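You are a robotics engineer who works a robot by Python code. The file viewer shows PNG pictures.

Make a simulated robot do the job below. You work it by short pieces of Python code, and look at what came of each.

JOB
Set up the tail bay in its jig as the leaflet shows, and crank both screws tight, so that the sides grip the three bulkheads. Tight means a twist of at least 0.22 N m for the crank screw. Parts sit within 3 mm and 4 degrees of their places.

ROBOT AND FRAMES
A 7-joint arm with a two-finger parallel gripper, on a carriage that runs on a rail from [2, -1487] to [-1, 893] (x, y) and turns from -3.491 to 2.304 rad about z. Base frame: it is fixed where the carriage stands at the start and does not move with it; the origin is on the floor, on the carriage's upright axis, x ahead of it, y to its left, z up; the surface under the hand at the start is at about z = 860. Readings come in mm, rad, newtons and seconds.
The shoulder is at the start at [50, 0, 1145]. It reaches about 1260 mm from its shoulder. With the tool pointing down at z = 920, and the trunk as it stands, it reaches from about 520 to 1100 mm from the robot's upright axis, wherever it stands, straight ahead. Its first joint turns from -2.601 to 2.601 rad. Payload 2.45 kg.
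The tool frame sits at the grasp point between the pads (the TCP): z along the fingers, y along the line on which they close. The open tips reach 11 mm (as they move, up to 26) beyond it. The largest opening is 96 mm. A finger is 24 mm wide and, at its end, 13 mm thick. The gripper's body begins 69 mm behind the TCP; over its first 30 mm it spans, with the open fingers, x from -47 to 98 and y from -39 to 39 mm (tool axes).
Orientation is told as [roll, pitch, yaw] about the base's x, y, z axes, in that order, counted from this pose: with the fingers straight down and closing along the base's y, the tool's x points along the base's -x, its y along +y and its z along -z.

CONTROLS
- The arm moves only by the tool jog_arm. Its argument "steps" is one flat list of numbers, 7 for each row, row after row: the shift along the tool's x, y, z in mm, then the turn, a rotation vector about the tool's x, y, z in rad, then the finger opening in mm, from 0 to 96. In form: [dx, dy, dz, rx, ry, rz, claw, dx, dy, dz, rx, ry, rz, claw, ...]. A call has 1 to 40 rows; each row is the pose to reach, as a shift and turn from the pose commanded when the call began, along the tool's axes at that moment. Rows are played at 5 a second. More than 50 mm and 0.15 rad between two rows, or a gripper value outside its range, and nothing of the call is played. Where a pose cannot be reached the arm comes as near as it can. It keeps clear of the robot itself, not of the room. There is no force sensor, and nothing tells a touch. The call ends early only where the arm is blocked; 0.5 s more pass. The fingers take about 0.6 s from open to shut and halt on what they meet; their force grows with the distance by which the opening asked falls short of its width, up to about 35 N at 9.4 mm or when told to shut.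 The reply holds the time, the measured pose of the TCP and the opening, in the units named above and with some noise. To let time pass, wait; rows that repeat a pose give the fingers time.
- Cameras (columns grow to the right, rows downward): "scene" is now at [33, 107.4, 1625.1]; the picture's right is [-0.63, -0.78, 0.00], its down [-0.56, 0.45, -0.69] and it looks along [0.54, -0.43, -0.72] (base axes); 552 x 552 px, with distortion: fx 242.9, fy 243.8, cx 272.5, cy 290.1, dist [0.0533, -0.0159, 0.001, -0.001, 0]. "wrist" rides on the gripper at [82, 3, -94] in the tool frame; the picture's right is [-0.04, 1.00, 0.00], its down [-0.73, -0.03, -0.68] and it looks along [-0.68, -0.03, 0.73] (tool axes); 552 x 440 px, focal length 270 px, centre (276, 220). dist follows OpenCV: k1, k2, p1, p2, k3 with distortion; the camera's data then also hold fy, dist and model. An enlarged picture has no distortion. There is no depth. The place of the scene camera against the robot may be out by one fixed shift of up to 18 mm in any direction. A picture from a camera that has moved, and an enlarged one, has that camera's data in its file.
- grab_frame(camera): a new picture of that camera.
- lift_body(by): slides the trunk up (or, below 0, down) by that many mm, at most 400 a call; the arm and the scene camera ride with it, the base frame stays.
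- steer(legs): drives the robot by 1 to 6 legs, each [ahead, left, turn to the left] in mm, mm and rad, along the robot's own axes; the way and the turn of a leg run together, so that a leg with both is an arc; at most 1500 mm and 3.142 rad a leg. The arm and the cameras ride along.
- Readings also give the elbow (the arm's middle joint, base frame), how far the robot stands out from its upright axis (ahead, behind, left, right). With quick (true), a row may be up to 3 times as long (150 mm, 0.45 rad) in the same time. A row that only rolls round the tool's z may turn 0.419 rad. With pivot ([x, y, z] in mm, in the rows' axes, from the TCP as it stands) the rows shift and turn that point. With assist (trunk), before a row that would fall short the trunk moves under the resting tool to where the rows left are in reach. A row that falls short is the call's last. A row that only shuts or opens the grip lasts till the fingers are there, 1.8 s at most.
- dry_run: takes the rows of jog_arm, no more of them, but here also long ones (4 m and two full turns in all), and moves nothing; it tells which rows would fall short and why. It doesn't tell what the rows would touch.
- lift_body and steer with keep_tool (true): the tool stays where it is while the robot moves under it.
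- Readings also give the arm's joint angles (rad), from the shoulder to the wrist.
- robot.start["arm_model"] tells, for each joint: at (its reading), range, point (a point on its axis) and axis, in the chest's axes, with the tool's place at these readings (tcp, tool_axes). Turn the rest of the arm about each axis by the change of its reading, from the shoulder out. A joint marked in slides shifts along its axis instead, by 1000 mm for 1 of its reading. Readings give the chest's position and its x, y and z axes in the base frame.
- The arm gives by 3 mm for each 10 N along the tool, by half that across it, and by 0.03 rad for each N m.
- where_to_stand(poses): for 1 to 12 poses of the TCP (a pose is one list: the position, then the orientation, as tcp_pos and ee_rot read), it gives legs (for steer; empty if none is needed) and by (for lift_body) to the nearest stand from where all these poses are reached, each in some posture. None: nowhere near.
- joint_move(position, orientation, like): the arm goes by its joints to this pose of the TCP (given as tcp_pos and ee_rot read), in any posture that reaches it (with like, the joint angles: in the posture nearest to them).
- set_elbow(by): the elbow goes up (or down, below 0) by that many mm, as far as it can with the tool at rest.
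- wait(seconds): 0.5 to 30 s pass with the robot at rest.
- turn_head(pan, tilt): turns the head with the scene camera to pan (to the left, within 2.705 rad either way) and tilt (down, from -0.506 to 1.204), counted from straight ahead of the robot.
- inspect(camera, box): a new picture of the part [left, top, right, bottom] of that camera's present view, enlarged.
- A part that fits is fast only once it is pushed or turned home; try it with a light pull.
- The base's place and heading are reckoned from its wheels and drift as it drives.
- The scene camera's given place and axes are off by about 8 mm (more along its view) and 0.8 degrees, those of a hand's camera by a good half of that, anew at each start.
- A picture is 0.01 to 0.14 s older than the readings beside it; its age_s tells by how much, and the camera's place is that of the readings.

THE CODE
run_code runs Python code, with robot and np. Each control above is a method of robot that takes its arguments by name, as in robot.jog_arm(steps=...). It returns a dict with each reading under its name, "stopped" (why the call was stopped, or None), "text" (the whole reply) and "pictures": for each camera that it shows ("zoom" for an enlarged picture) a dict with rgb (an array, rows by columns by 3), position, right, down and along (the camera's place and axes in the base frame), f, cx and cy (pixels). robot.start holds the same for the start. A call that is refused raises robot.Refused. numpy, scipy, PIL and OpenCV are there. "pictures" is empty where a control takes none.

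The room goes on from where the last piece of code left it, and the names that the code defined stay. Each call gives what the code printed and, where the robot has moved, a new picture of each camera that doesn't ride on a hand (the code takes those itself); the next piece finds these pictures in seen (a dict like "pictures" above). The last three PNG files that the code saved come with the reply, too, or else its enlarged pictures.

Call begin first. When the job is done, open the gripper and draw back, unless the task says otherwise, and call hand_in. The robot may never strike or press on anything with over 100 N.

Request:
begin()

```text
The code runs in /workdir/runs/start0.
t: 0.0
tcp_pos: [841.2, -355.0, 1142.2]
ee_rot: [-0.001, -0.001, -0.002]
gripper_width: 96.0
joint angles: [0.422, 1.812, 0.195, 0.237, 0.0, -1.812, -0.422]
elbow: [754.1, -315.1, 1332.0]
trunk travel left (down, up): [-650.0, 60.0]
robot x, y, heading: [-1.7, 2.3, -0.005]
stands out: [890.0, 267.0, 1103.0, 1697.0]
chest position: [0.5, 0.6, 1145.5]
chest axes: [[1.0, 0.0, 0.0], [0.0, 1.0, 0.0], [0.0, 0.0, 1.0]]
head pan, tilt: [-0.677, 0.806]
at 0 s; pictures: scene
```

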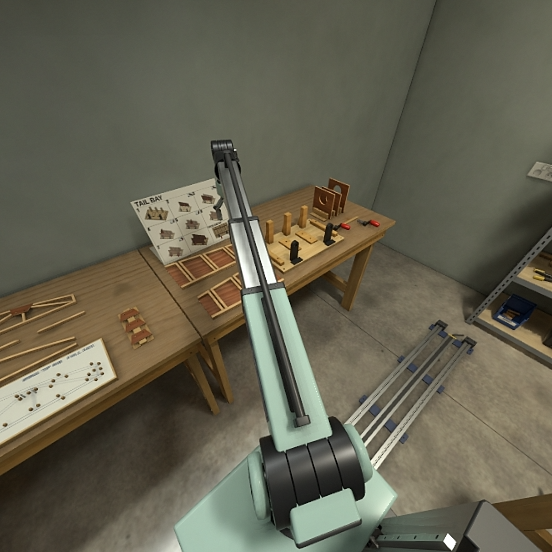

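```python
import json
from PIL import Image
print({k:v for k,v in robot.start.items() if k not in('pictures','text')})
def save(p,n): Image.fromarray(p['rgb']).save(n)
r=robot.inspect(camera='scene',box=[125,165,245,285]); save(r['pictures']['zoom'],'a.png')
r=robot.inspect(camera='scene',box=[250,160,400,310]); save(r['pictures']['zoom'],'b.png')
r=robot.grab_frame(camera='wrist'); save(r['pictures']['wrist'],'c.png')
print({k:v for k,v in r['pictures']['wrist'].items() if k!='rgb'})
```

```text
{'stopped': None, 't': 0.0, 'tcp_pos': [841.2, -355.0, 1142.2], 'ee_rot': [-0.001, -0.001, -0.002], 'gripper_width': 96.0, 'joint angles': [0.422, 1.812, 0.195, 0.237, 0.0, -1.812, -0.422], 'elbow': [754.1, -315.1, 1332.0], 'trunk travel left (down, up)': [-650.0, 60.0], 'robot x, y, heading': [-1.7, 2.3, -0.005], 'stands out': [890.0, 267.0, 1103.0, 1697.0], 'chest position': [0.5, 0.6, 1145.5], 'chest axes': [[1.0, 0.0, 0.0], [0.0, 1.0, 0.0], [0.0, 0.0, 1.0]], 'head pan, tilt': [-0.677, 0.806], 'arm_model': {'at': [0.42237, 1.81183, 0.1953, 0.23806, 0.0, -1.81165, -0.42254], 'range': [[-2.56563, 2.56563], [0.66323, 2.40855], [0.0, 0.29671], [0.0, 0.29671], [-2.86234, 2.86234], [-2.00713, 2.00713], [-3.00197, 3.00197]], 'point': [[50.0, 0.0, -130.0], [50.0, 0.0, 0.0], [524.1, -213.1, 127.7], [752.6, -315.8, 189.3], [752.6, -315.8, 189.3], [841.2, -355.6, 213.2], [841.2, -355.6, 148.2]], 'axis': [[0.0, 0.0, -1.0], [-0.41, -0.9121, 0.0], [0.8857, -0.3981, 0.2387], [0.8857, -0.3981, 0.2387], [0.8857, -0.3981, 0.2387], [-0.41, -0.9121, 0.0001], [0.0, -0.0001, -1.0]], 'slides': [False, False, True, True, False, False, False], 'tcp': [841.2, -355.7, -3.4], 'tool_axes': [[-1.0, 0.0, 0.0], [0.0, 1.0, -0.0001], [0.0, -0.0001, -1.0]]}}
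{'position': array([ 760.2, -351.9, 1235.2]), 'right': array([0.0397, 0.9992, 0.0013]), 'down': array([ 0.7337, -0.03  ,  0.6788]), 'along': array([ 0.6783, -0.026 , -0.7343]), 'f': 269.7, 'cx': 276.0, 'cy': 220.0, 'age_s': 0.084}
at 0 s; pictures: a.png, b.png, c.png
```

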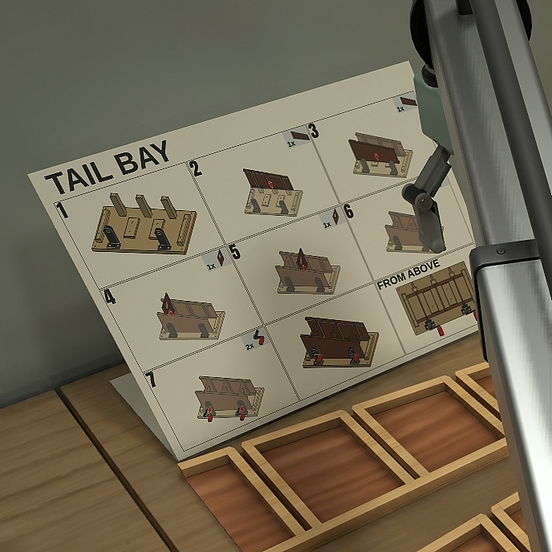

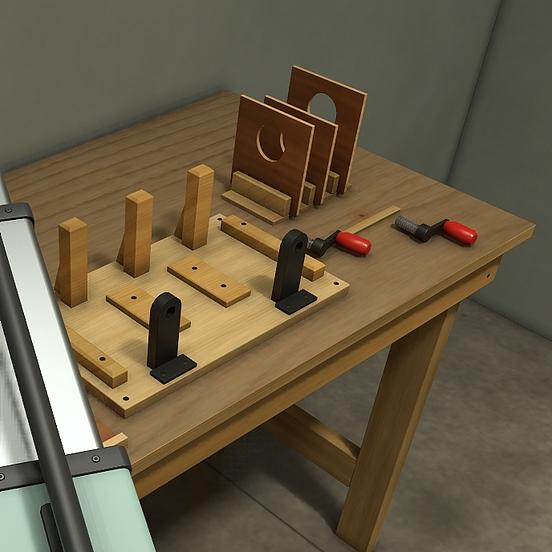

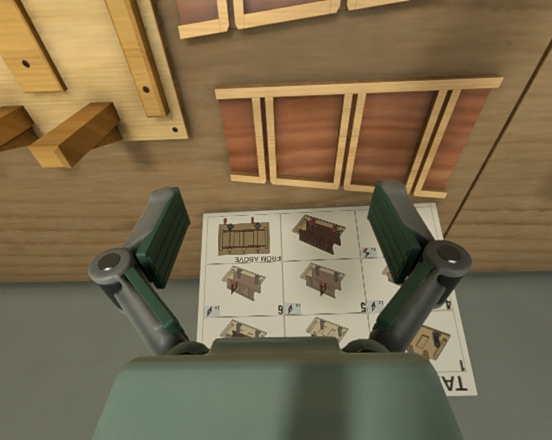

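```python
r=robot.inspect(camera='wrist',box=[200,195,370,335]); p=r['pictures']['zoom']; print(p['rgb'].shape); Image.fromarray(p['rgb'][::-1,::-1]).resize((1104,880),Image.LANCZOS).save('a.png')
r=robot.inspect(camera='scene',box=[135,190,195,250]); Image.fromarray(r['pictures']['zoom']['rgb']).resize((1000,1000),Image.LANCZOS).save('b.png')
r=robot.inspect(camera='scene',box=[165,180,235,250]); Image.fromarray(r['pictures']['zoom']['rgb']).resize((1000,1000),Image.LANCZOS).save('c.png')
```

```text
(440, 552, 3)
at 0 s; pictures: a.png, b.png, c.png
```

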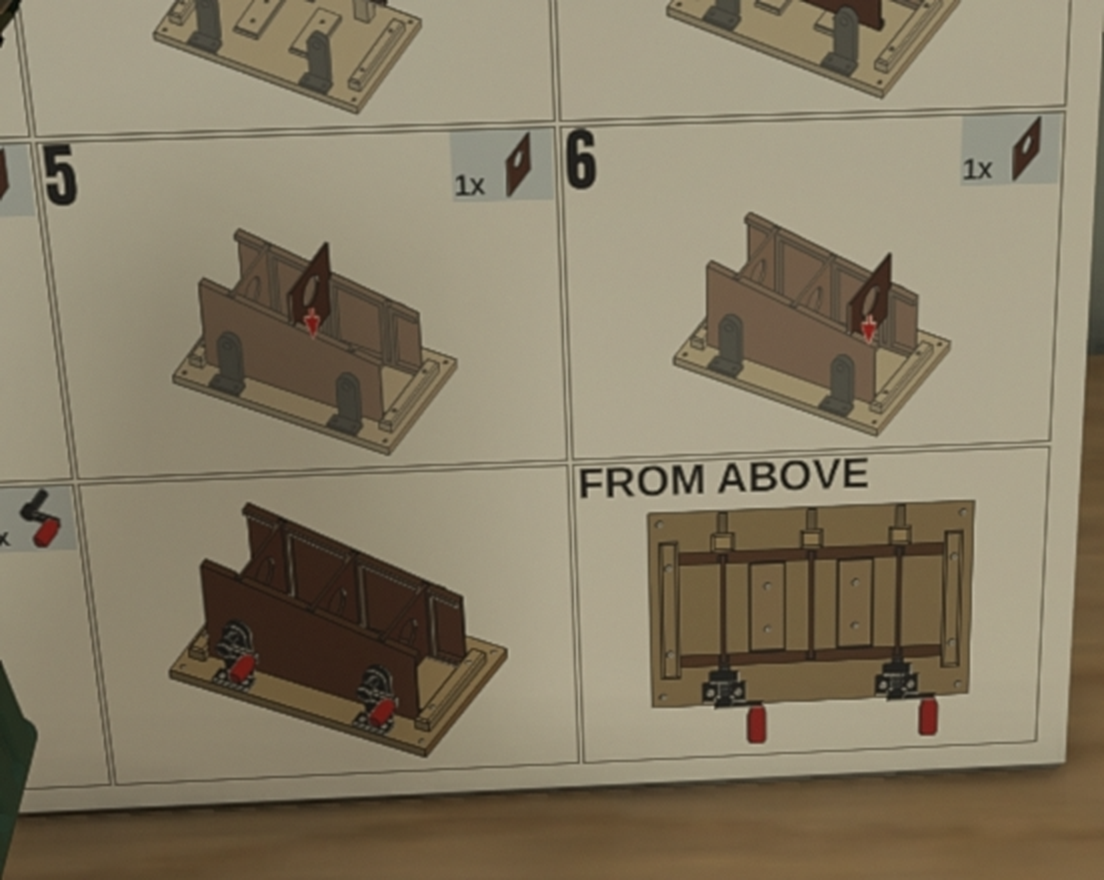

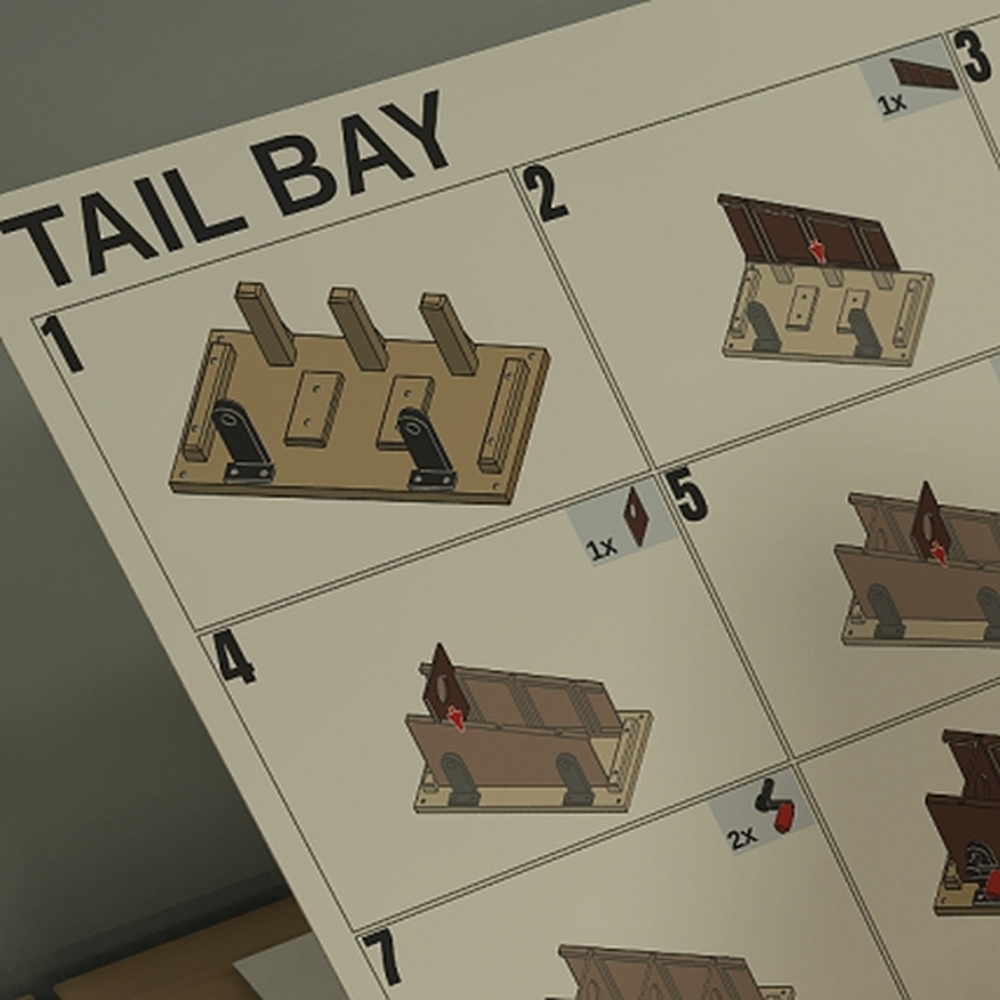

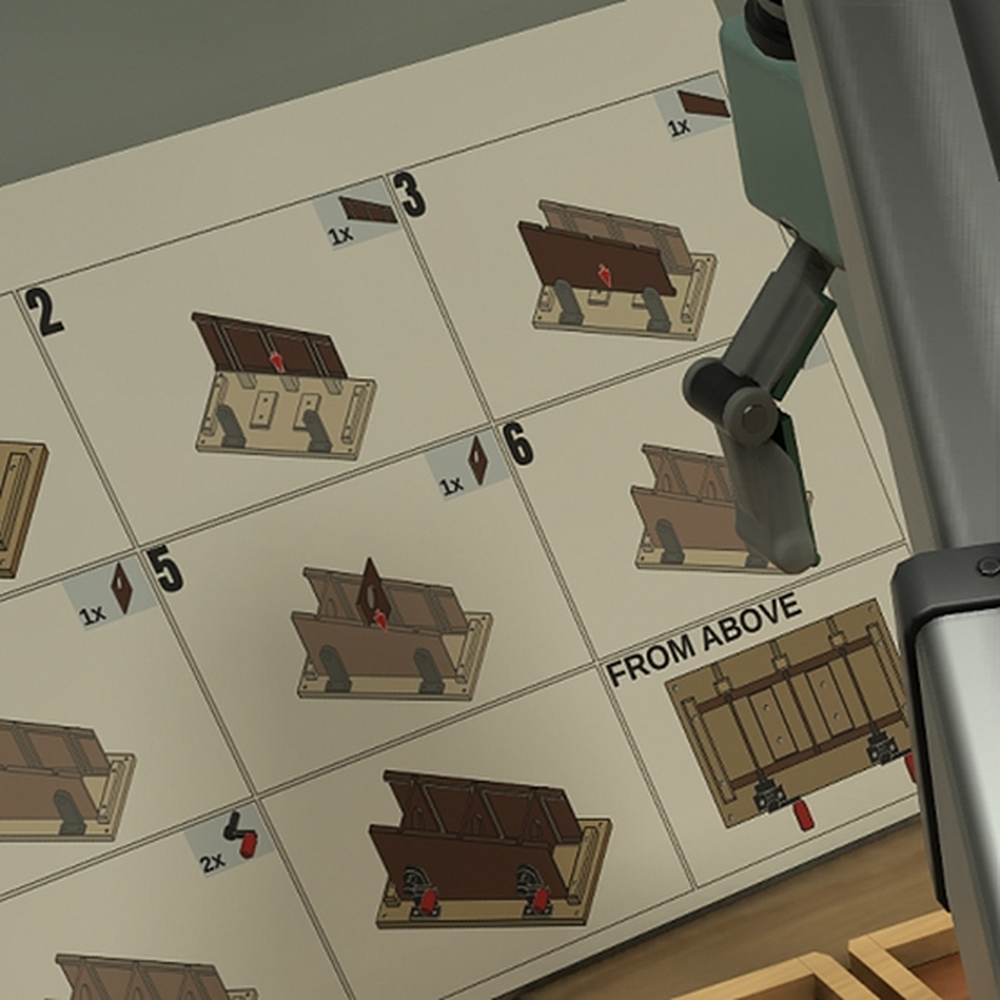

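```python
open('h.py','w').write('''
import numpy as np, cv2, pickle
from PIL import Image, ImageDraw
from scipy.spatial.transform import Rotation as Rot, Slerp
np.set_printoptions(precision=3,suppress=True,linewidth=160)
R0=np.diag([-1.,1,-1])
def rpy2R(e): return Rot.from_euler('xyz',e).as_matrix()@R0
def R2rpy(R): return Rot.from_matrix(R@R0.T).as_euler('xyz')
def rv(v): return Rot.from_rotvec(np.array(v,float)).as_matrix()
def Rx(a): return rv([np.radians(a),0,0])
def Ry(a): return rv([0,np.radians(a),0])
def Rz(a): return rv([0,0,np.radians(a)])
def unit(v): v=np.array(v,float); return v/np.linalg.norm(v)
A=lambda *a: np.array(a,float)
''')
exec(open('h.py').read())
class S: pass
S.last=robot.start; S.p=np.array(robot.start['tcp_pos']); S.R=rpy2R(robot.start['ee_rot']); S.g=96.
def upd(r):
    S.last=r
    return r
def meas(r=None):
    r=r or S.last
    return np.array(r['tcp_pos']),rpy2R(r['ee_rot'])
def sync():
    r=upd(robot.wait(seconds=0.5)); S.p,S.R=meas(r)
def st(r=None):
    r=r or S.last
    p,R=meas(r)
    print('t',r['t'],'tcp',p,'rpy',np.degrees(r['ee_rot']),'g',r['gripper_width'],'dp',p-S.p,'dR',np.degrees(Rot.from_matrix(R@S.R.T).as_rotvec()),'q',r['joint angles'],'stop',r['stopped'])
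def rows_for(poses):
    out=[]
    for p,R,g in poses:
        out+=list(S.R.T@(p-S.p))+list(Rot.from_matrix(S.R.T@R).as_rotvec())+[float(g)]
    return [float(x) for x in out]
def play(poses):
    for i in range(0,len(poses),40):
        ch=poses[i:i+40]
        r=upd(robot.jog_arm(steps=rows_for(ch)))
        S.p,S.R,S.g=np.array(ch[-1][0],float),ch[-1][1],ch[-1][2]
        if r['stopped'] or 'short' in r['text']:
            print('!!',r['text']); S.p,S.R=meas(r); raise RuntimeError('stopped')
    return r
def interp(p0,R0_,p1,R1,g,step=30,rstep=0.12):
    w=Rot.from_matrix(R0_.T@R1).as_rotvec()
    n=int(max(1,np.ceil(np.linalg.norm(p1-p0)/step),np.ceil(np.linalg.norm(w)/rstep)))
    return [(p0+(p1-p0)*k/n,R0_@rv(w*k/n),g) for k in range(1,n+1)]
def go(p=None,R=None,g=None,step=30,rstep=0.12,v=True):
    p=S.p if p is None else np.array(p,float); R=S.R if R is None else R; g=S.g if g is None else g
    r=play(interp(S.p,S.R,p,R,g,step,rstep))
    if v: st()
    return r
def dry(p,R):
    r=robot.dry_run(steps=rows_for([(np.array(p,float),R,S.g)])); print(r['text']); return r
PICS={}
def snap(name,cam='wrist',box=None,up=2,flip=None,sv=True):
    r=robot.grab_frame(camera=cam) if box is None else robot.inspect(camera=cam,box=[int(b) for b in box])
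    p=dict(r['pictures'][cam if box is None else 'zoom'])
    p['cam']=cam
    if 'tcp_pos' in r: p['tcp'],p['Rt']=meas(r)
    else: p['tcp'],p['Rt']=meas()
    PICS[name]=p
    if sv:
        im=p['rgb']
        if flip: im=im[::-1,::-1]
        Image.fromarray(im).resize((int(im.shape[1]*up),int(im.shape[0]*up)),Image.LANCZOS).save(name+'.png')
    return p
r=go([800,-330,1110],Ry(-15)@R0)
print(r['text'])
r=robot.grab_frame(camera='wrist'); print(r.keys())
p=snap('w0',flip=True)
```

```text
t 1.2 tcp [ 800.3 -330.8 1110.3] rpy [  0.057 -14.782  -0.057] g 96.0 dp [ 0.3 -0.8  0.3] dR [ 0.055  0.218 -0.043] q [0.445, 1.794, 0.143, 0.185, 0.112, -1.56, -0.433] stop None
t: 1.2
tcp_pos: [800.3, -330.8, 1110.3]
ee_rot: [0.001, -0.258, -0.001]
gripper_width: 96.0
joint angles: [0.445, 1.794, 0.143, 0.185, 0.112, -1.56, -0.433]
elbow: [656.8, -290.5, 1296.4]
joints allow a turn about the tool's z of: [3.316, -2.443]
trunk travel left (down, up): [-650.0, 60.0]
robot x, y, heading: [-1.7, 2.3, -0.005]
stands out: [825.0, 267.0, 1103.0, 1697.0]
chest position: [0.6, 0.6, 1145.5]
chest axes: [[1.0, 0.0, -0.0001], [0.0, 1.0, 0.0], [0.0001, 0.0, 1.0]]
head pan, tilt: [-0.677, 0.806]
dict_keys(['stopped', 'text', 'taken', 'pictures'])
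at 1 s; pictures: scene, w0.png
```

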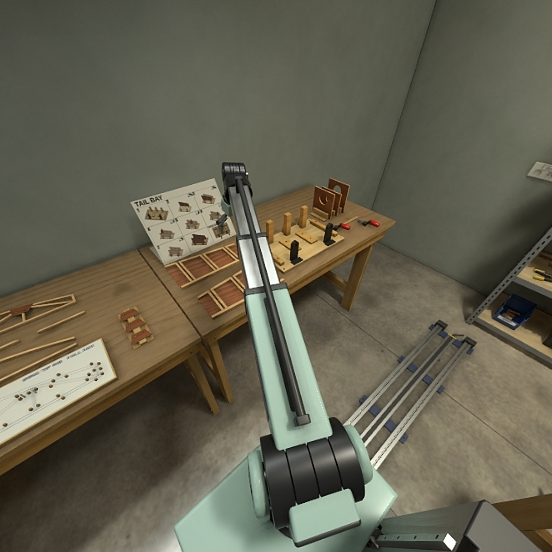

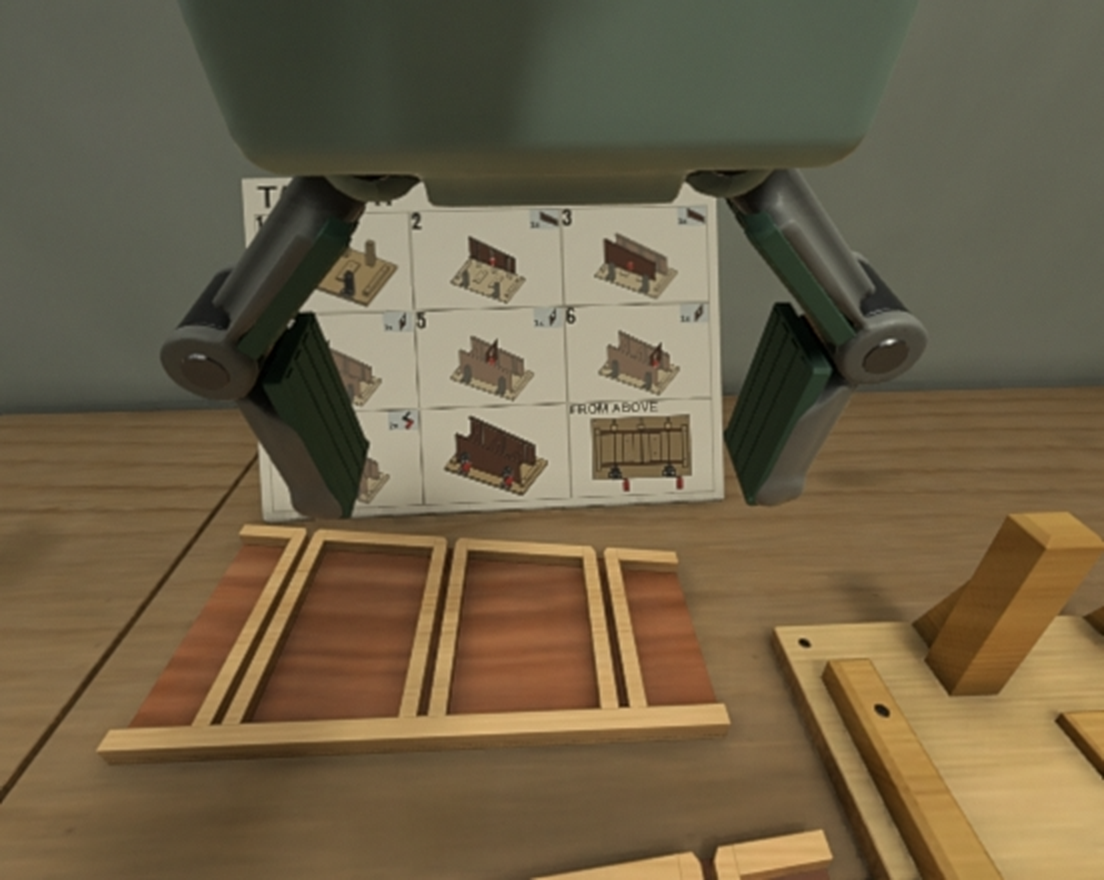

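```python
def snapf(name,boxf,up=2):
    # box given in flipped wrist px
    l,t,r_,b=boxf
    return snap(name,'wrist',[552-r_,440-b,552-l,440-t],up=up,flip=True)
snapf('l1',[205,98,360,160]); snapf('l2',[205,150,360,210]); snapf('l3',[205,195,360,255])
print({k:v for k,v in PICS['l1'].items() if k!='rgb'})
```

```text
{'position': array([ 696.8, -327.2, 1179.4]), 'right': array([0.039, 0.999, 0.012]), 'down': array([ 0.535, -0.031,  0.844]), 'along': array([ 0.844, -0.027, -0.536]), 'f': 960.5, 'cx': 299.1, 'cy': -104.1, 'age_s': 0.087, 'cam': 'wrist', 'tcp': array([ 800.3, -330.8, 1110.3]), 'Rt': array([[-0.967,  0.001,  0.255],
       [ 0.001,  1.   ,  0.001],
       [-0.255,  0.001, -0.967]])}
at 1 s; pictures: l1.png, l2.png, l3.png
```

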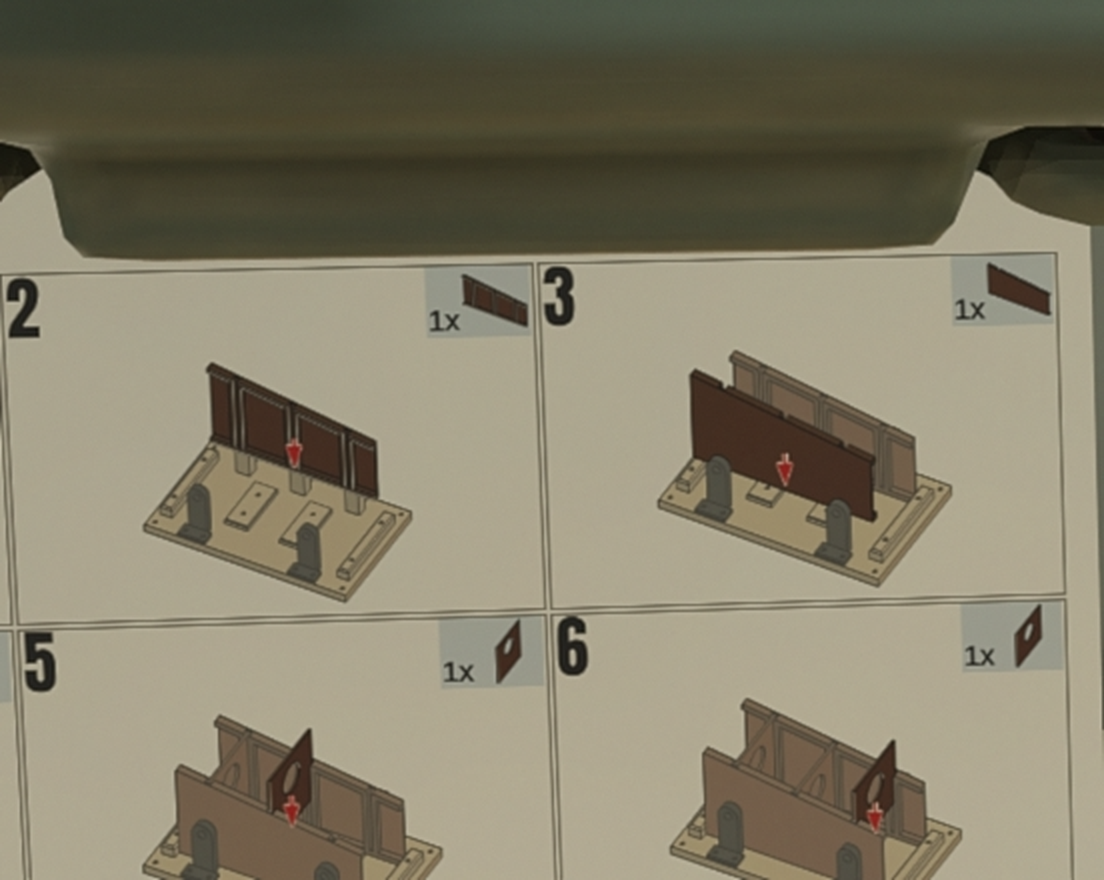

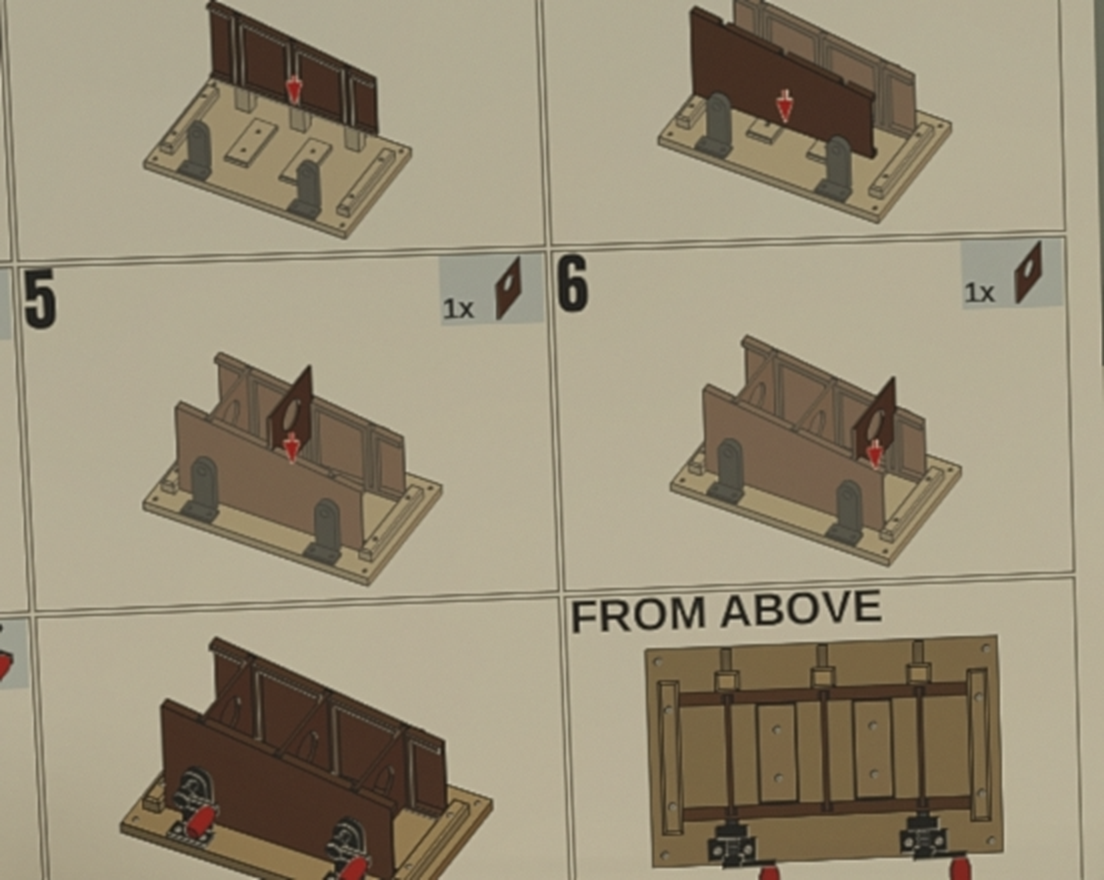

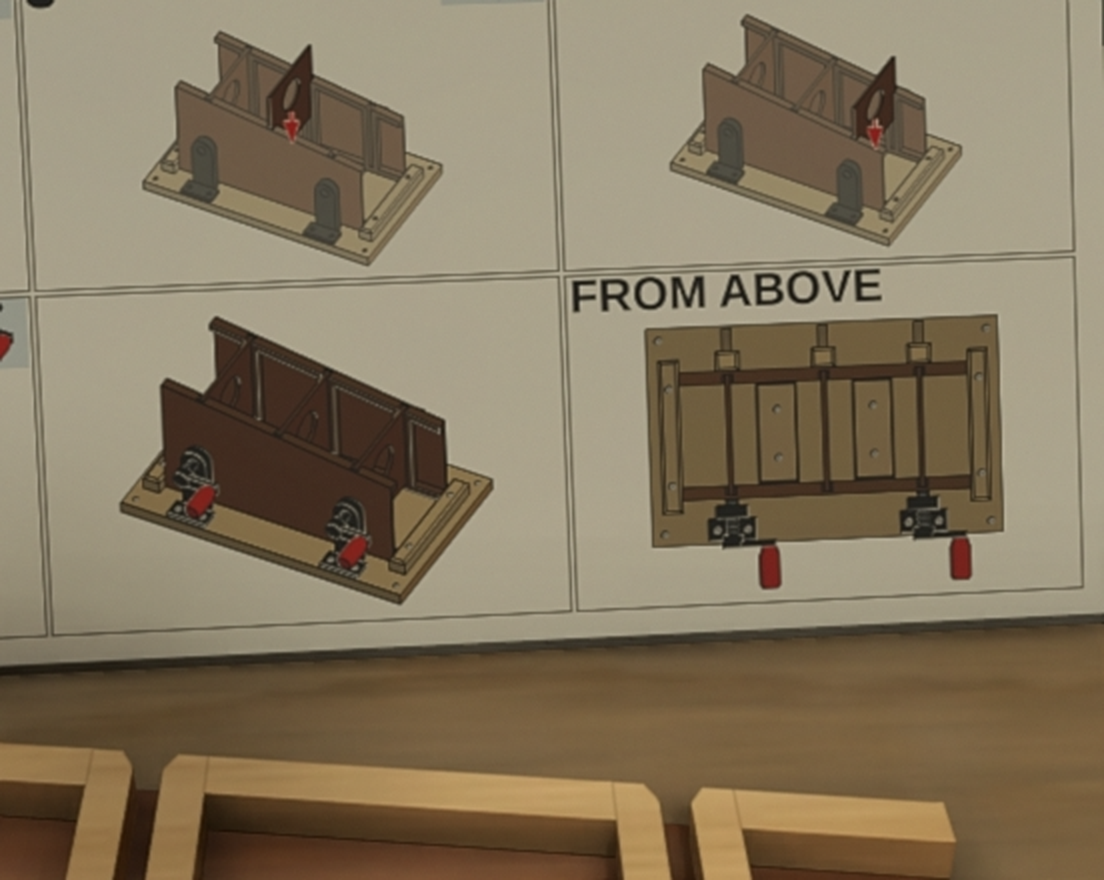

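```python
snapf('l4',[268,185,360,258]); snapf('l5',[205,185,297,258])
go([720,-250,1180],R0)
r=upd(robot.steer(legs=[[0,-650,0]])); print(r['text'])
r=upd(robot.turn_head(pan=-0.1,tilt=0.75)); sync(); st()
```

```text
t 2.8 tcp [ 719.4 -250.2 1180.2] rpy [-0.057 -0.172 -0.115] g 96.0 dp [-0.6 -0.2  0.2] dR [-0.057 -0.172 -0.115] q [0.358, 1.909, 0.127, 0.169, 0.002, -1.906, -0.356] stop None
t: 6.6
tcp_pos: [720.9, -895.0, 1180.3]
ee_rot: [0.001, -0.001, -0.004]
gripper_width: 96.0
joint angles: [0.358, 1.909, 0.129, 0.169, 0.003, -1.908, -0.356]
elbow: [631.3, -863.6, 1359.8]
trunk travel left (down, up): [-650.0, 60.0]
robot x, y, heading: [2.9, -642.7, -0.002]
stands out: [768.0, 267.0, 1747.0, 1053.0]
chest position: [1.6, -644.4, 1146.0]
chest axes: [[1.0, -0.002, 0.0001], [0.002, 1.0, -0.0001], [-0.0001, 0.0001, 1.0]]
head pan, tilt: [-0.677, 0.806]
t 8.5 tcp [ 721.1 -895.4 1180.1] rpy [ 0.057 -0.057 -0.229] g 96.0 dp [0. 0. 0.] dR [0. 0. 0.] q [0.358, 1.909, 0.129, 0.169, 0.003, -1.908, -0.356] stop None
at 9 s; pictures: scene, l4.png, l5.png
```

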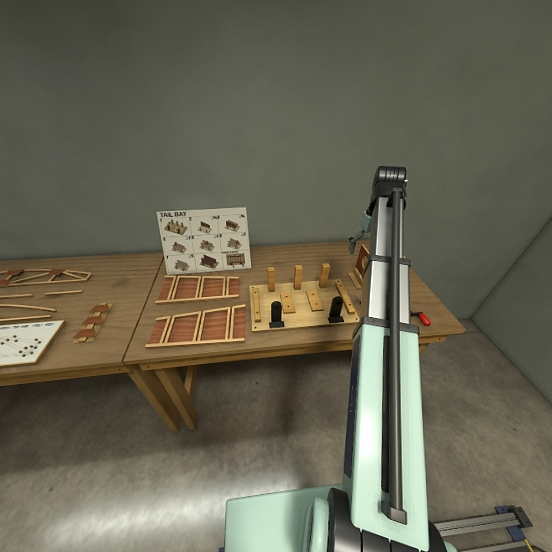

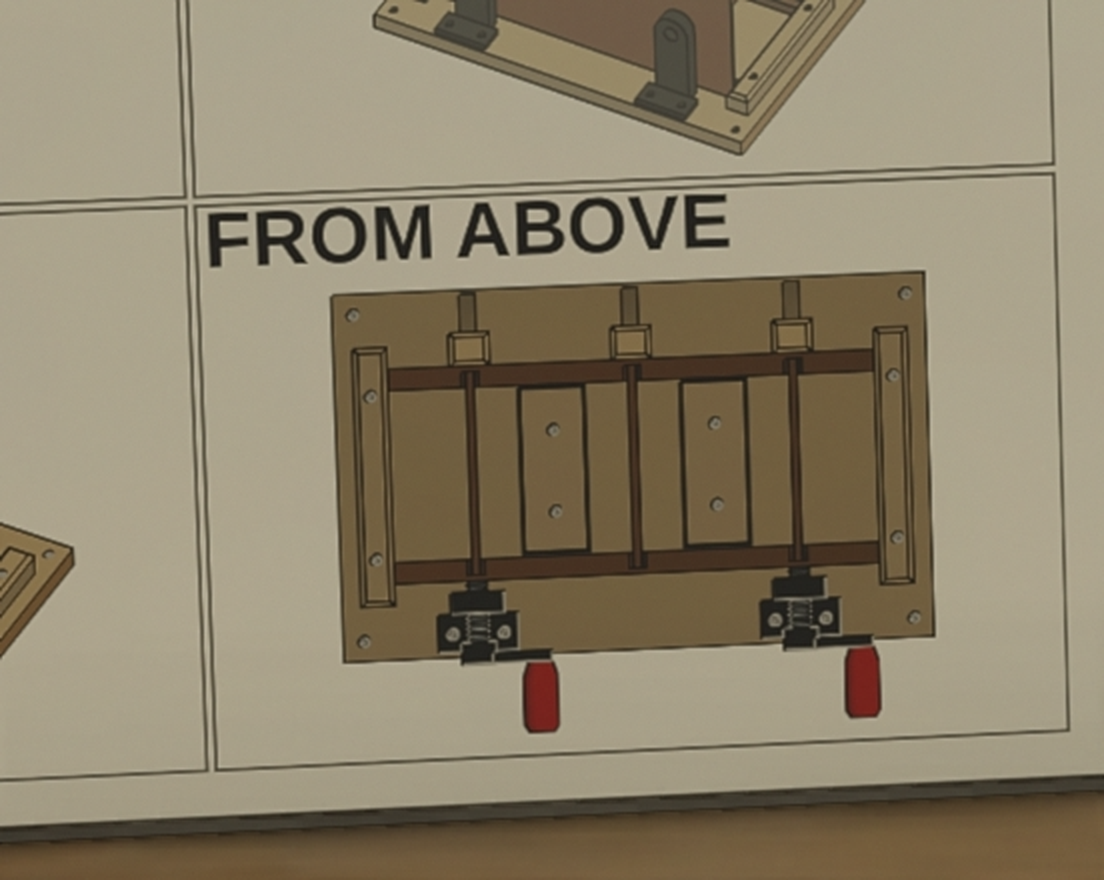

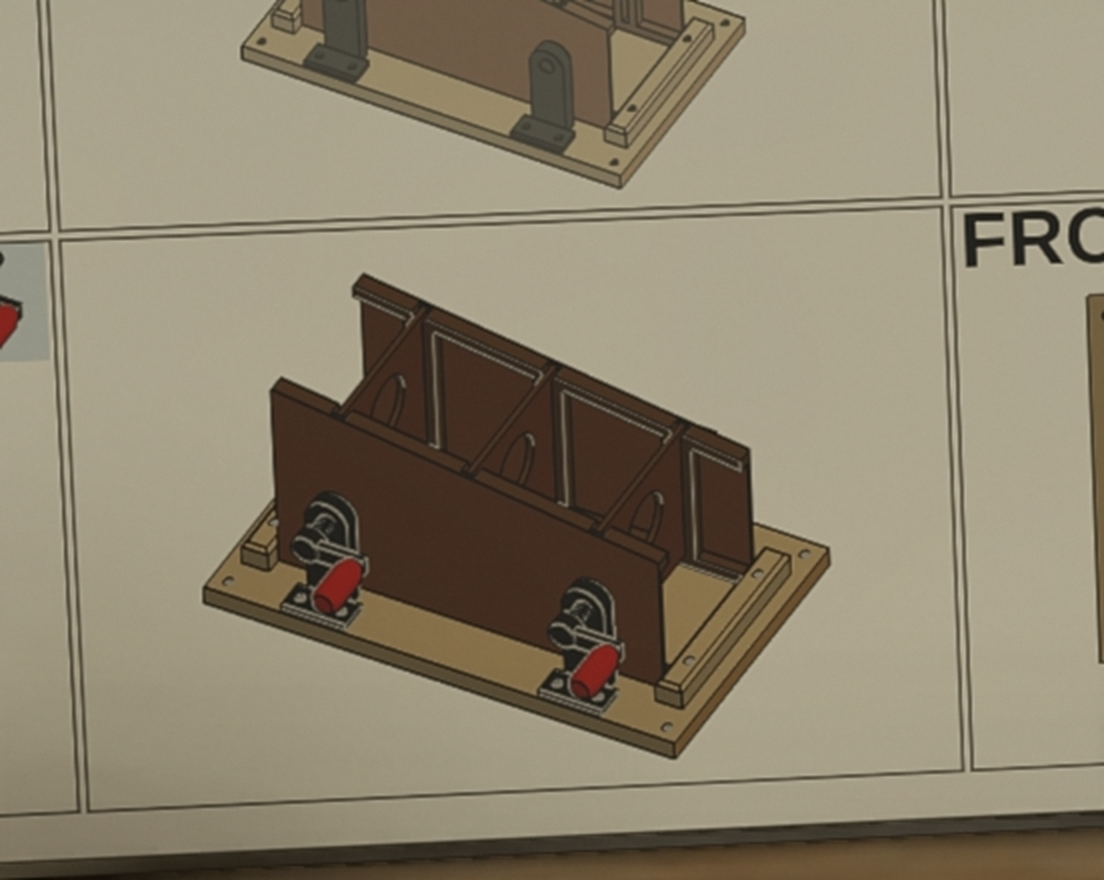

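```python
snap('s1','scene',[140,255,255,370]); snap('s2','scene',[245,240,365,360]); snap('w1',flip=True)
```

```text
at 9 s; pictures: s1.png, s2.png, w1.png
```

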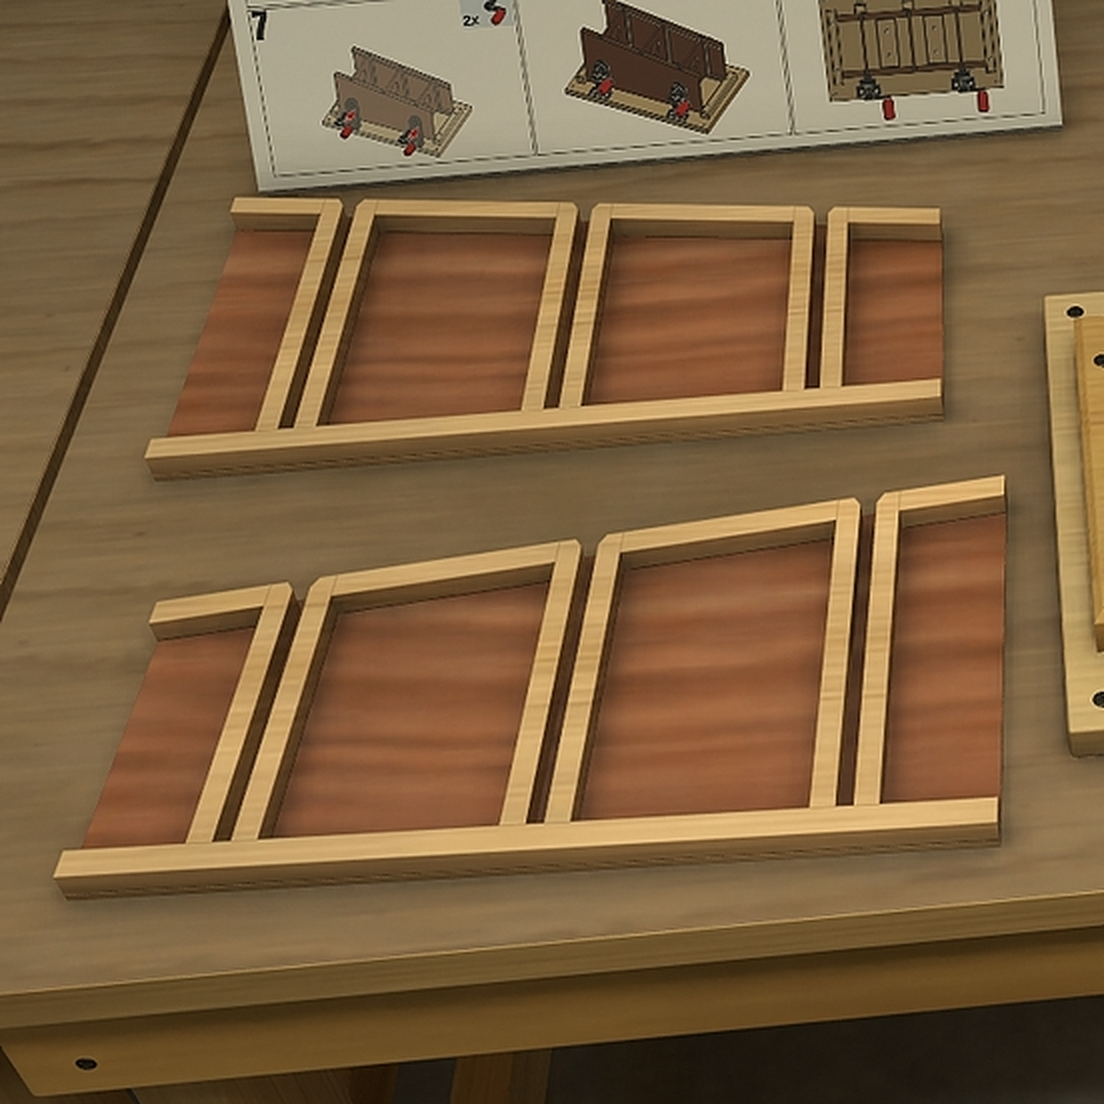

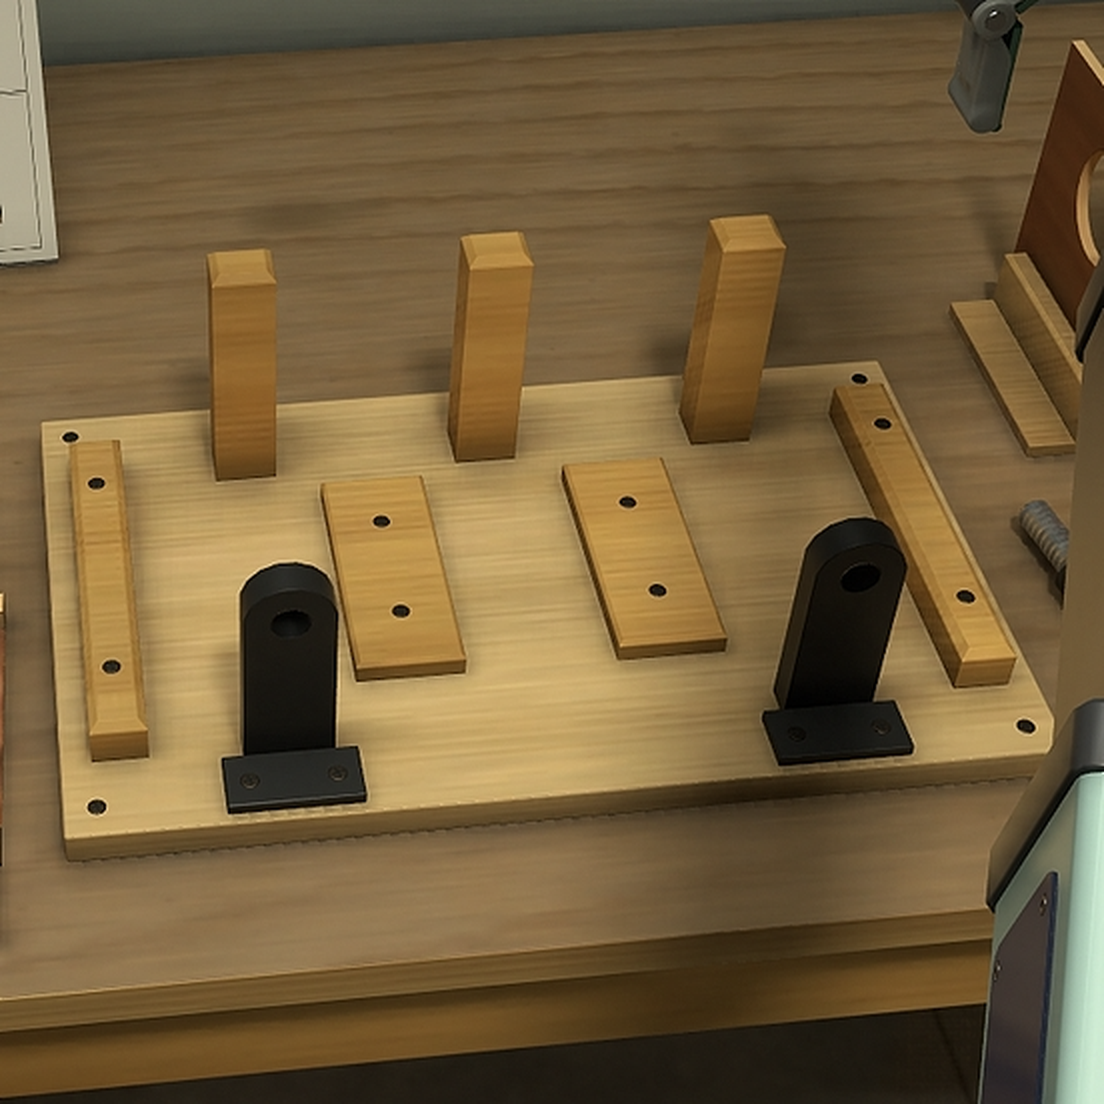

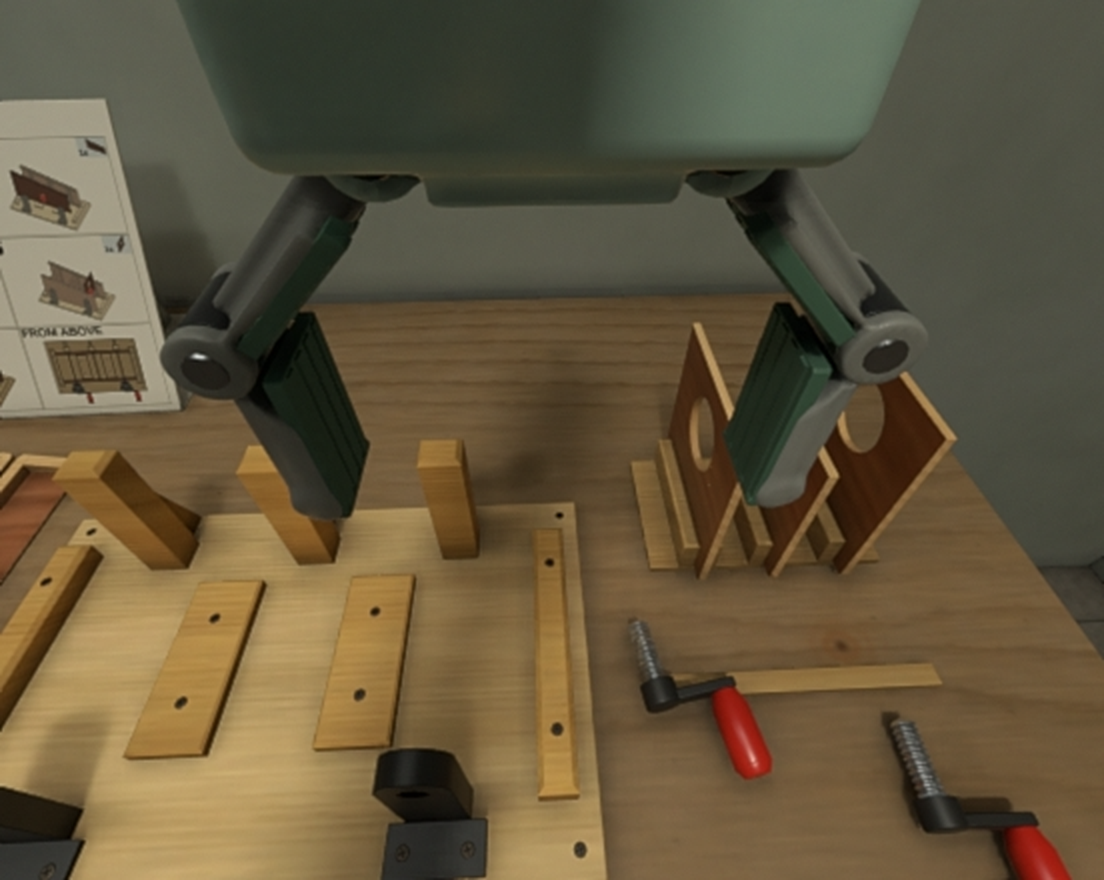

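```python
import time
def camaxes(p): return np.stack([p['right'],p['down'],p['along']],1)
p=PICS['w1']; Rc=camaxes(p); print(p['Rt'].T@Rc, p['Rt'].T@(p['position']-p['tcp']))
def ray(p,u,v):
    d=camaxes(p)@A((u-p['cx'])/p['f'],(v-p['cy'])/p['f'],1); return np.array(p['position']),unit(d)
def onz(p,u,v,z):
    o,d=ray(p,u,v); return o+d*(z-o[2])/d[2]
def unflip(u,v,up=2): return 552-u/up-0.5,440-v/up-0.5
for uv in [(559,516),(580,849),(92,531),(215,617),(375,611),(181,703),(360,694)]:
    print(uv,onz(PICS['w1'],*unflip(*uv),875))
for uv in [(70,437),(859,379),(97,806),(1025,726)]:
    print(uv,onz(PICS['s2'],uv[0]/2,uv[1]/2,872))
for uv in [(233,198),(940,210),(941,380),(148,440),(58,850),(998,798),(1004,477),(153,603)]:
    print(uv,onz(PICS['s1'],uv[0]/2,uv[1]/2,872))
r=robot.grab_frame(camera='wrist'); print(r['text'], r['taken'])
```

```text
[[-0.039 -0.734 -0.678]
 [ 0.999 -0.029 -0.026]
 [-0.001 -0.679  0.734]] [ 82.517   2.462 -92.68 ]
(559, 516) [ 913.122 -910.725  875.   ]
(580, 849) [ 676.497 -910.628  875.   ]
(92, 531) [ 915.371 -504.164  875.   ]
(215, 617) [ 831.245 -640.905  875.   ]
(375, 611) [ 830.763 -763.329  875.   ]
(181, 703) [ 769.016 -641.02   875.   ]
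(360, 694) [ 769.601 -763.771  875.   ]
(70, 437) [ 899.13  -476.115  872.   ]
(859, 379) [ 902.814 -883.471  872.   ]
(97, 806) [ 664.196 -478.079  872.   ]
(1025, 726) [ 667.623 -886.943  872.   ]
(233, 198) [1027.364  -55.771  872.   ]
(940, 210) [ 981.962 -411.762  872.   ]
(941, 380) [ 858.088 -412.364  872.   ]
(148, 440) [854.771 -55.301 872.   ]
(58, 850) [630.88  -75.325 872.   ]
(998, 798) [ 618.984 -434.757  872.   ]
(1004, 477) [ 792.726 -440.334  872.   ]
(153, 603) [755.071 -81.207 872.   ]
taken
at 9 s; pictures: none, as the robot has not moved
```

```python
views=[([780,-705,1130],Ry(20)@R0),([800,-620,1100],Rz(-30)@Ry(20)@R0),([800,-790,1110],Rz(35)@Ry(15)@R0),
       ([790,-700,1120],Rz(85)@Ry(25)@R0),([720,-705,1100],R0),([790,-700,1120],Rz(-85)@Ry(25)@R0),([760,-705,1160],Ry(35)@R0),([800,-700,1080],Ry(15)@R0)]
for i,(p,R) in enumerate(views):
    go(p,R); upd(robot.wait(seconds=0.5)); snap('c%d'%i,sv=False)
ims=[PICS['c%d'%i]['rgb'][::-1,::-1] for i in range(8)]
Image.fromarray(np.vstack([np.hstack(ims[:3]),np.hstack(ims[3:6]),np.hstack(ims[6:8]+[ims[0]*0])])).save('m.png')
```

```text
!! t: 9.7
tcp_pos: [747.7, -804.2, 1153.2]
ee_rot: [-0.004, 0.155, -0.002]
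gripper_width: 96.0
joint angles: [0.213, 1.861, 0.14, 0.18, -0.038, -2.009, -0.227]
elbow: [690.9, -783.2, 1339.9]
out of reach, approached as far as the arm can: row 4 (row 4: joint 6 at its end (1 is at the shoulder); short by 18.0 mm and 0.052 rad)
joints allow a turn about the tool's z of: [3.142, -2.793]
trunk travel left (down, up): [-650.0, 60.0]
robot x, y, heading: [2.9, -643.0, -0.002]
stands out: [830.0, 267.0, 1748.0, 1053.0]
chest position: [1.8, -644.9, 1146.0]
chest axes: [[1.0, -0.002, 0.0], [0.002, 1.0, 0.0001], [0.0, -0.0001, 1.0]]
head pan, tilt: [-0.098, 0.749]
Traceback (most recent call last):
  File "code8", line 5, in <module>
    go(p,R); upd(robot.wait(seconds=0.5)); snap('c%d'%i,sv=False)
    ~~^^^^^
  File "code3", line 51, in go
    r=play(interp(S.p,S.R,p,R,g,step,rstep))
  File "code3", line 43, in play
    print('!!',r['text']); S.p,S.R=meas(r); raise RuntimeError('stopped')
                                            ^^^^^^^^^^^^^^^^^^^^^^^^^^^^^
RuntimeError: stopped
at 10 s; pictures: scene
```

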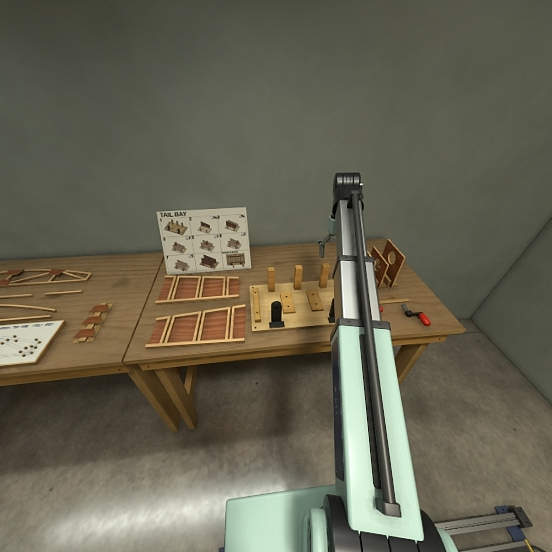

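```python
AM=robot.start['arm_model']
def fk(q,chest=None):
    chest=np.array(S.last['chest position']) if chest is None else chest
    R=np.eye(3); t=np.zeros(3)
    for i in range(7):
        a=unit(AM['axis'][i]); p=np.array(AM['point'][i]); d=q[i]-AM['at'][i]
        if AM['slides'][i]: Ri=np.eye(3); ti=a*d*1000
        else: Ri=rv(a*d); ti=p-Ri@p
        t=R@ti+t; R=R@Ri
    return chest+R@np.array(AM['tcp'])+t, R@np.array(AM['tool_axes']).T
def ik(p,R,chest=None):
    chest=np.array(S.last['chest position']) if chest is None else np.array(chest)
    W=np.array(p)-216.6*R[:,2]-chest-A(50,0,0); L=np.linalg.norm(W); d=W/L
    q1=-np.arctan2(d[1],d[0]); el=np.arcsin(d[2])
    Ra=rv([0,0,-q1])@rv([0,-el,0])   # x along the arm
    M=Ra.T@R@np.array([[0,0,-1],[0,1,0],[1,0,0]],float).T.T
    # neutral: tool z = arm x, tool x = -arm z, tool y = arm y
    N=np.array([[0,0,1],[0,1,0],[-1,0,0]],float)
    M=Ra.T@R@N.T
    a,b,c=Rot.from_matrix(M).as_euler('XYX')
    w=lambda x:(x+np.pi)%(2*np.pi)-np.pi
    return dict(q1=round(q1,3),q2=round(el+np.pi/2,3),L=round(L),s1=np.round([a,-b,c],3),s2=np.round([w(a+np.pi),b,w(c+np.pi)],3))
sync(); print(S.last['joint angles'],ik(S.p,S.R)); print(fk(S.last['joint angles'])[0],S.p)
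views=[([790,-705,1090],Ry(8)@R0),([810,-620,1090],Rz(-35)@R0),([810,-790,1100],Rz(35)@R0),
       ([790,-720,1090],Rz(85)@Ry(20)@R0),([720,-705,1060],R0),([790,-690,1090],Rz(-85)@Ry(20)@R0),([760,-705,1090],Rz(-160)@Ry(30)@R0),([800,-700,1060],Rz(-130)@Ry(15)@R0)]
for p,R in views: print(ik(p,R))
```

```text
[0.215, 1.861, 0.14, 0.18, -0.037, -2.009, -0.227] {'q1': np.float64(0.215), 'q2': np.float64(1.86), 'L': 778, 's1': array([-0.038, -2.008, -0.223]), 's2': array([3.104, 2.008, 2.918])}
[ 749.059 -804.598 1155.04 ] [ 747.3 -804.  1153.6]
{'q1': np.float64(0.078), 'q2': np.float64(1.774), 'L': 787, 's1': array([-0.012, -1.913, -0.081]), 's2': array([3.13 , 1.913, 3.06 ])}
{'q1': np.float64(-0.033), 'q2': np.float64(1.779), 'L': 775, 's1': array([ 0.   , -1.779,  0.644]), 's2': array([-3.142,  1.779, -2.498])}
{'q1': np.float64(0.189), 'q2': np.float64(1.788), 'L': 791, 's1': array([ 0.   , -1.788, -0.8  ]), 's2': array([-3.142,  1.788,  2.342])}
{'q1': np.float64(0.002), 'q2': np.float64(1.766), 'L': 759, 's1': array([-0.356, -1.784, -1.558]), 's2': array([2.785, 1.784, 1.583])}
{'q1': np.float64(0.09), 'q2': np.float64(1.763), 'L': 683, 's1': array([ 0.   , -1.763, -0.09 ]), 's2': array([-3.142,  1.763,  3.052])}
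{'q1': np.float64(0.158), 'q2': np.float64(1.764), 'L': 768, 's1': array([ 0.351, -1.836,  1.406]), 's2': array([-2.791,  1.836, -1.736])}
{'q1': np.float64(0.159), 'q2': np.float64(1.782), 'L': 628, 's1': array([ 0.254, -1.323,  2.629]), 's2': array([-2.888,  1.323, -0.513])}
{'q1': np.float64(0.137), 'q2': np.float64(1.741), 'L': 729, 's1': array([ 0.221, -1.598,  2.154]), 's2': array([-2.921,  1.598, -0.988])}
at 10 s; pictures: scene
```

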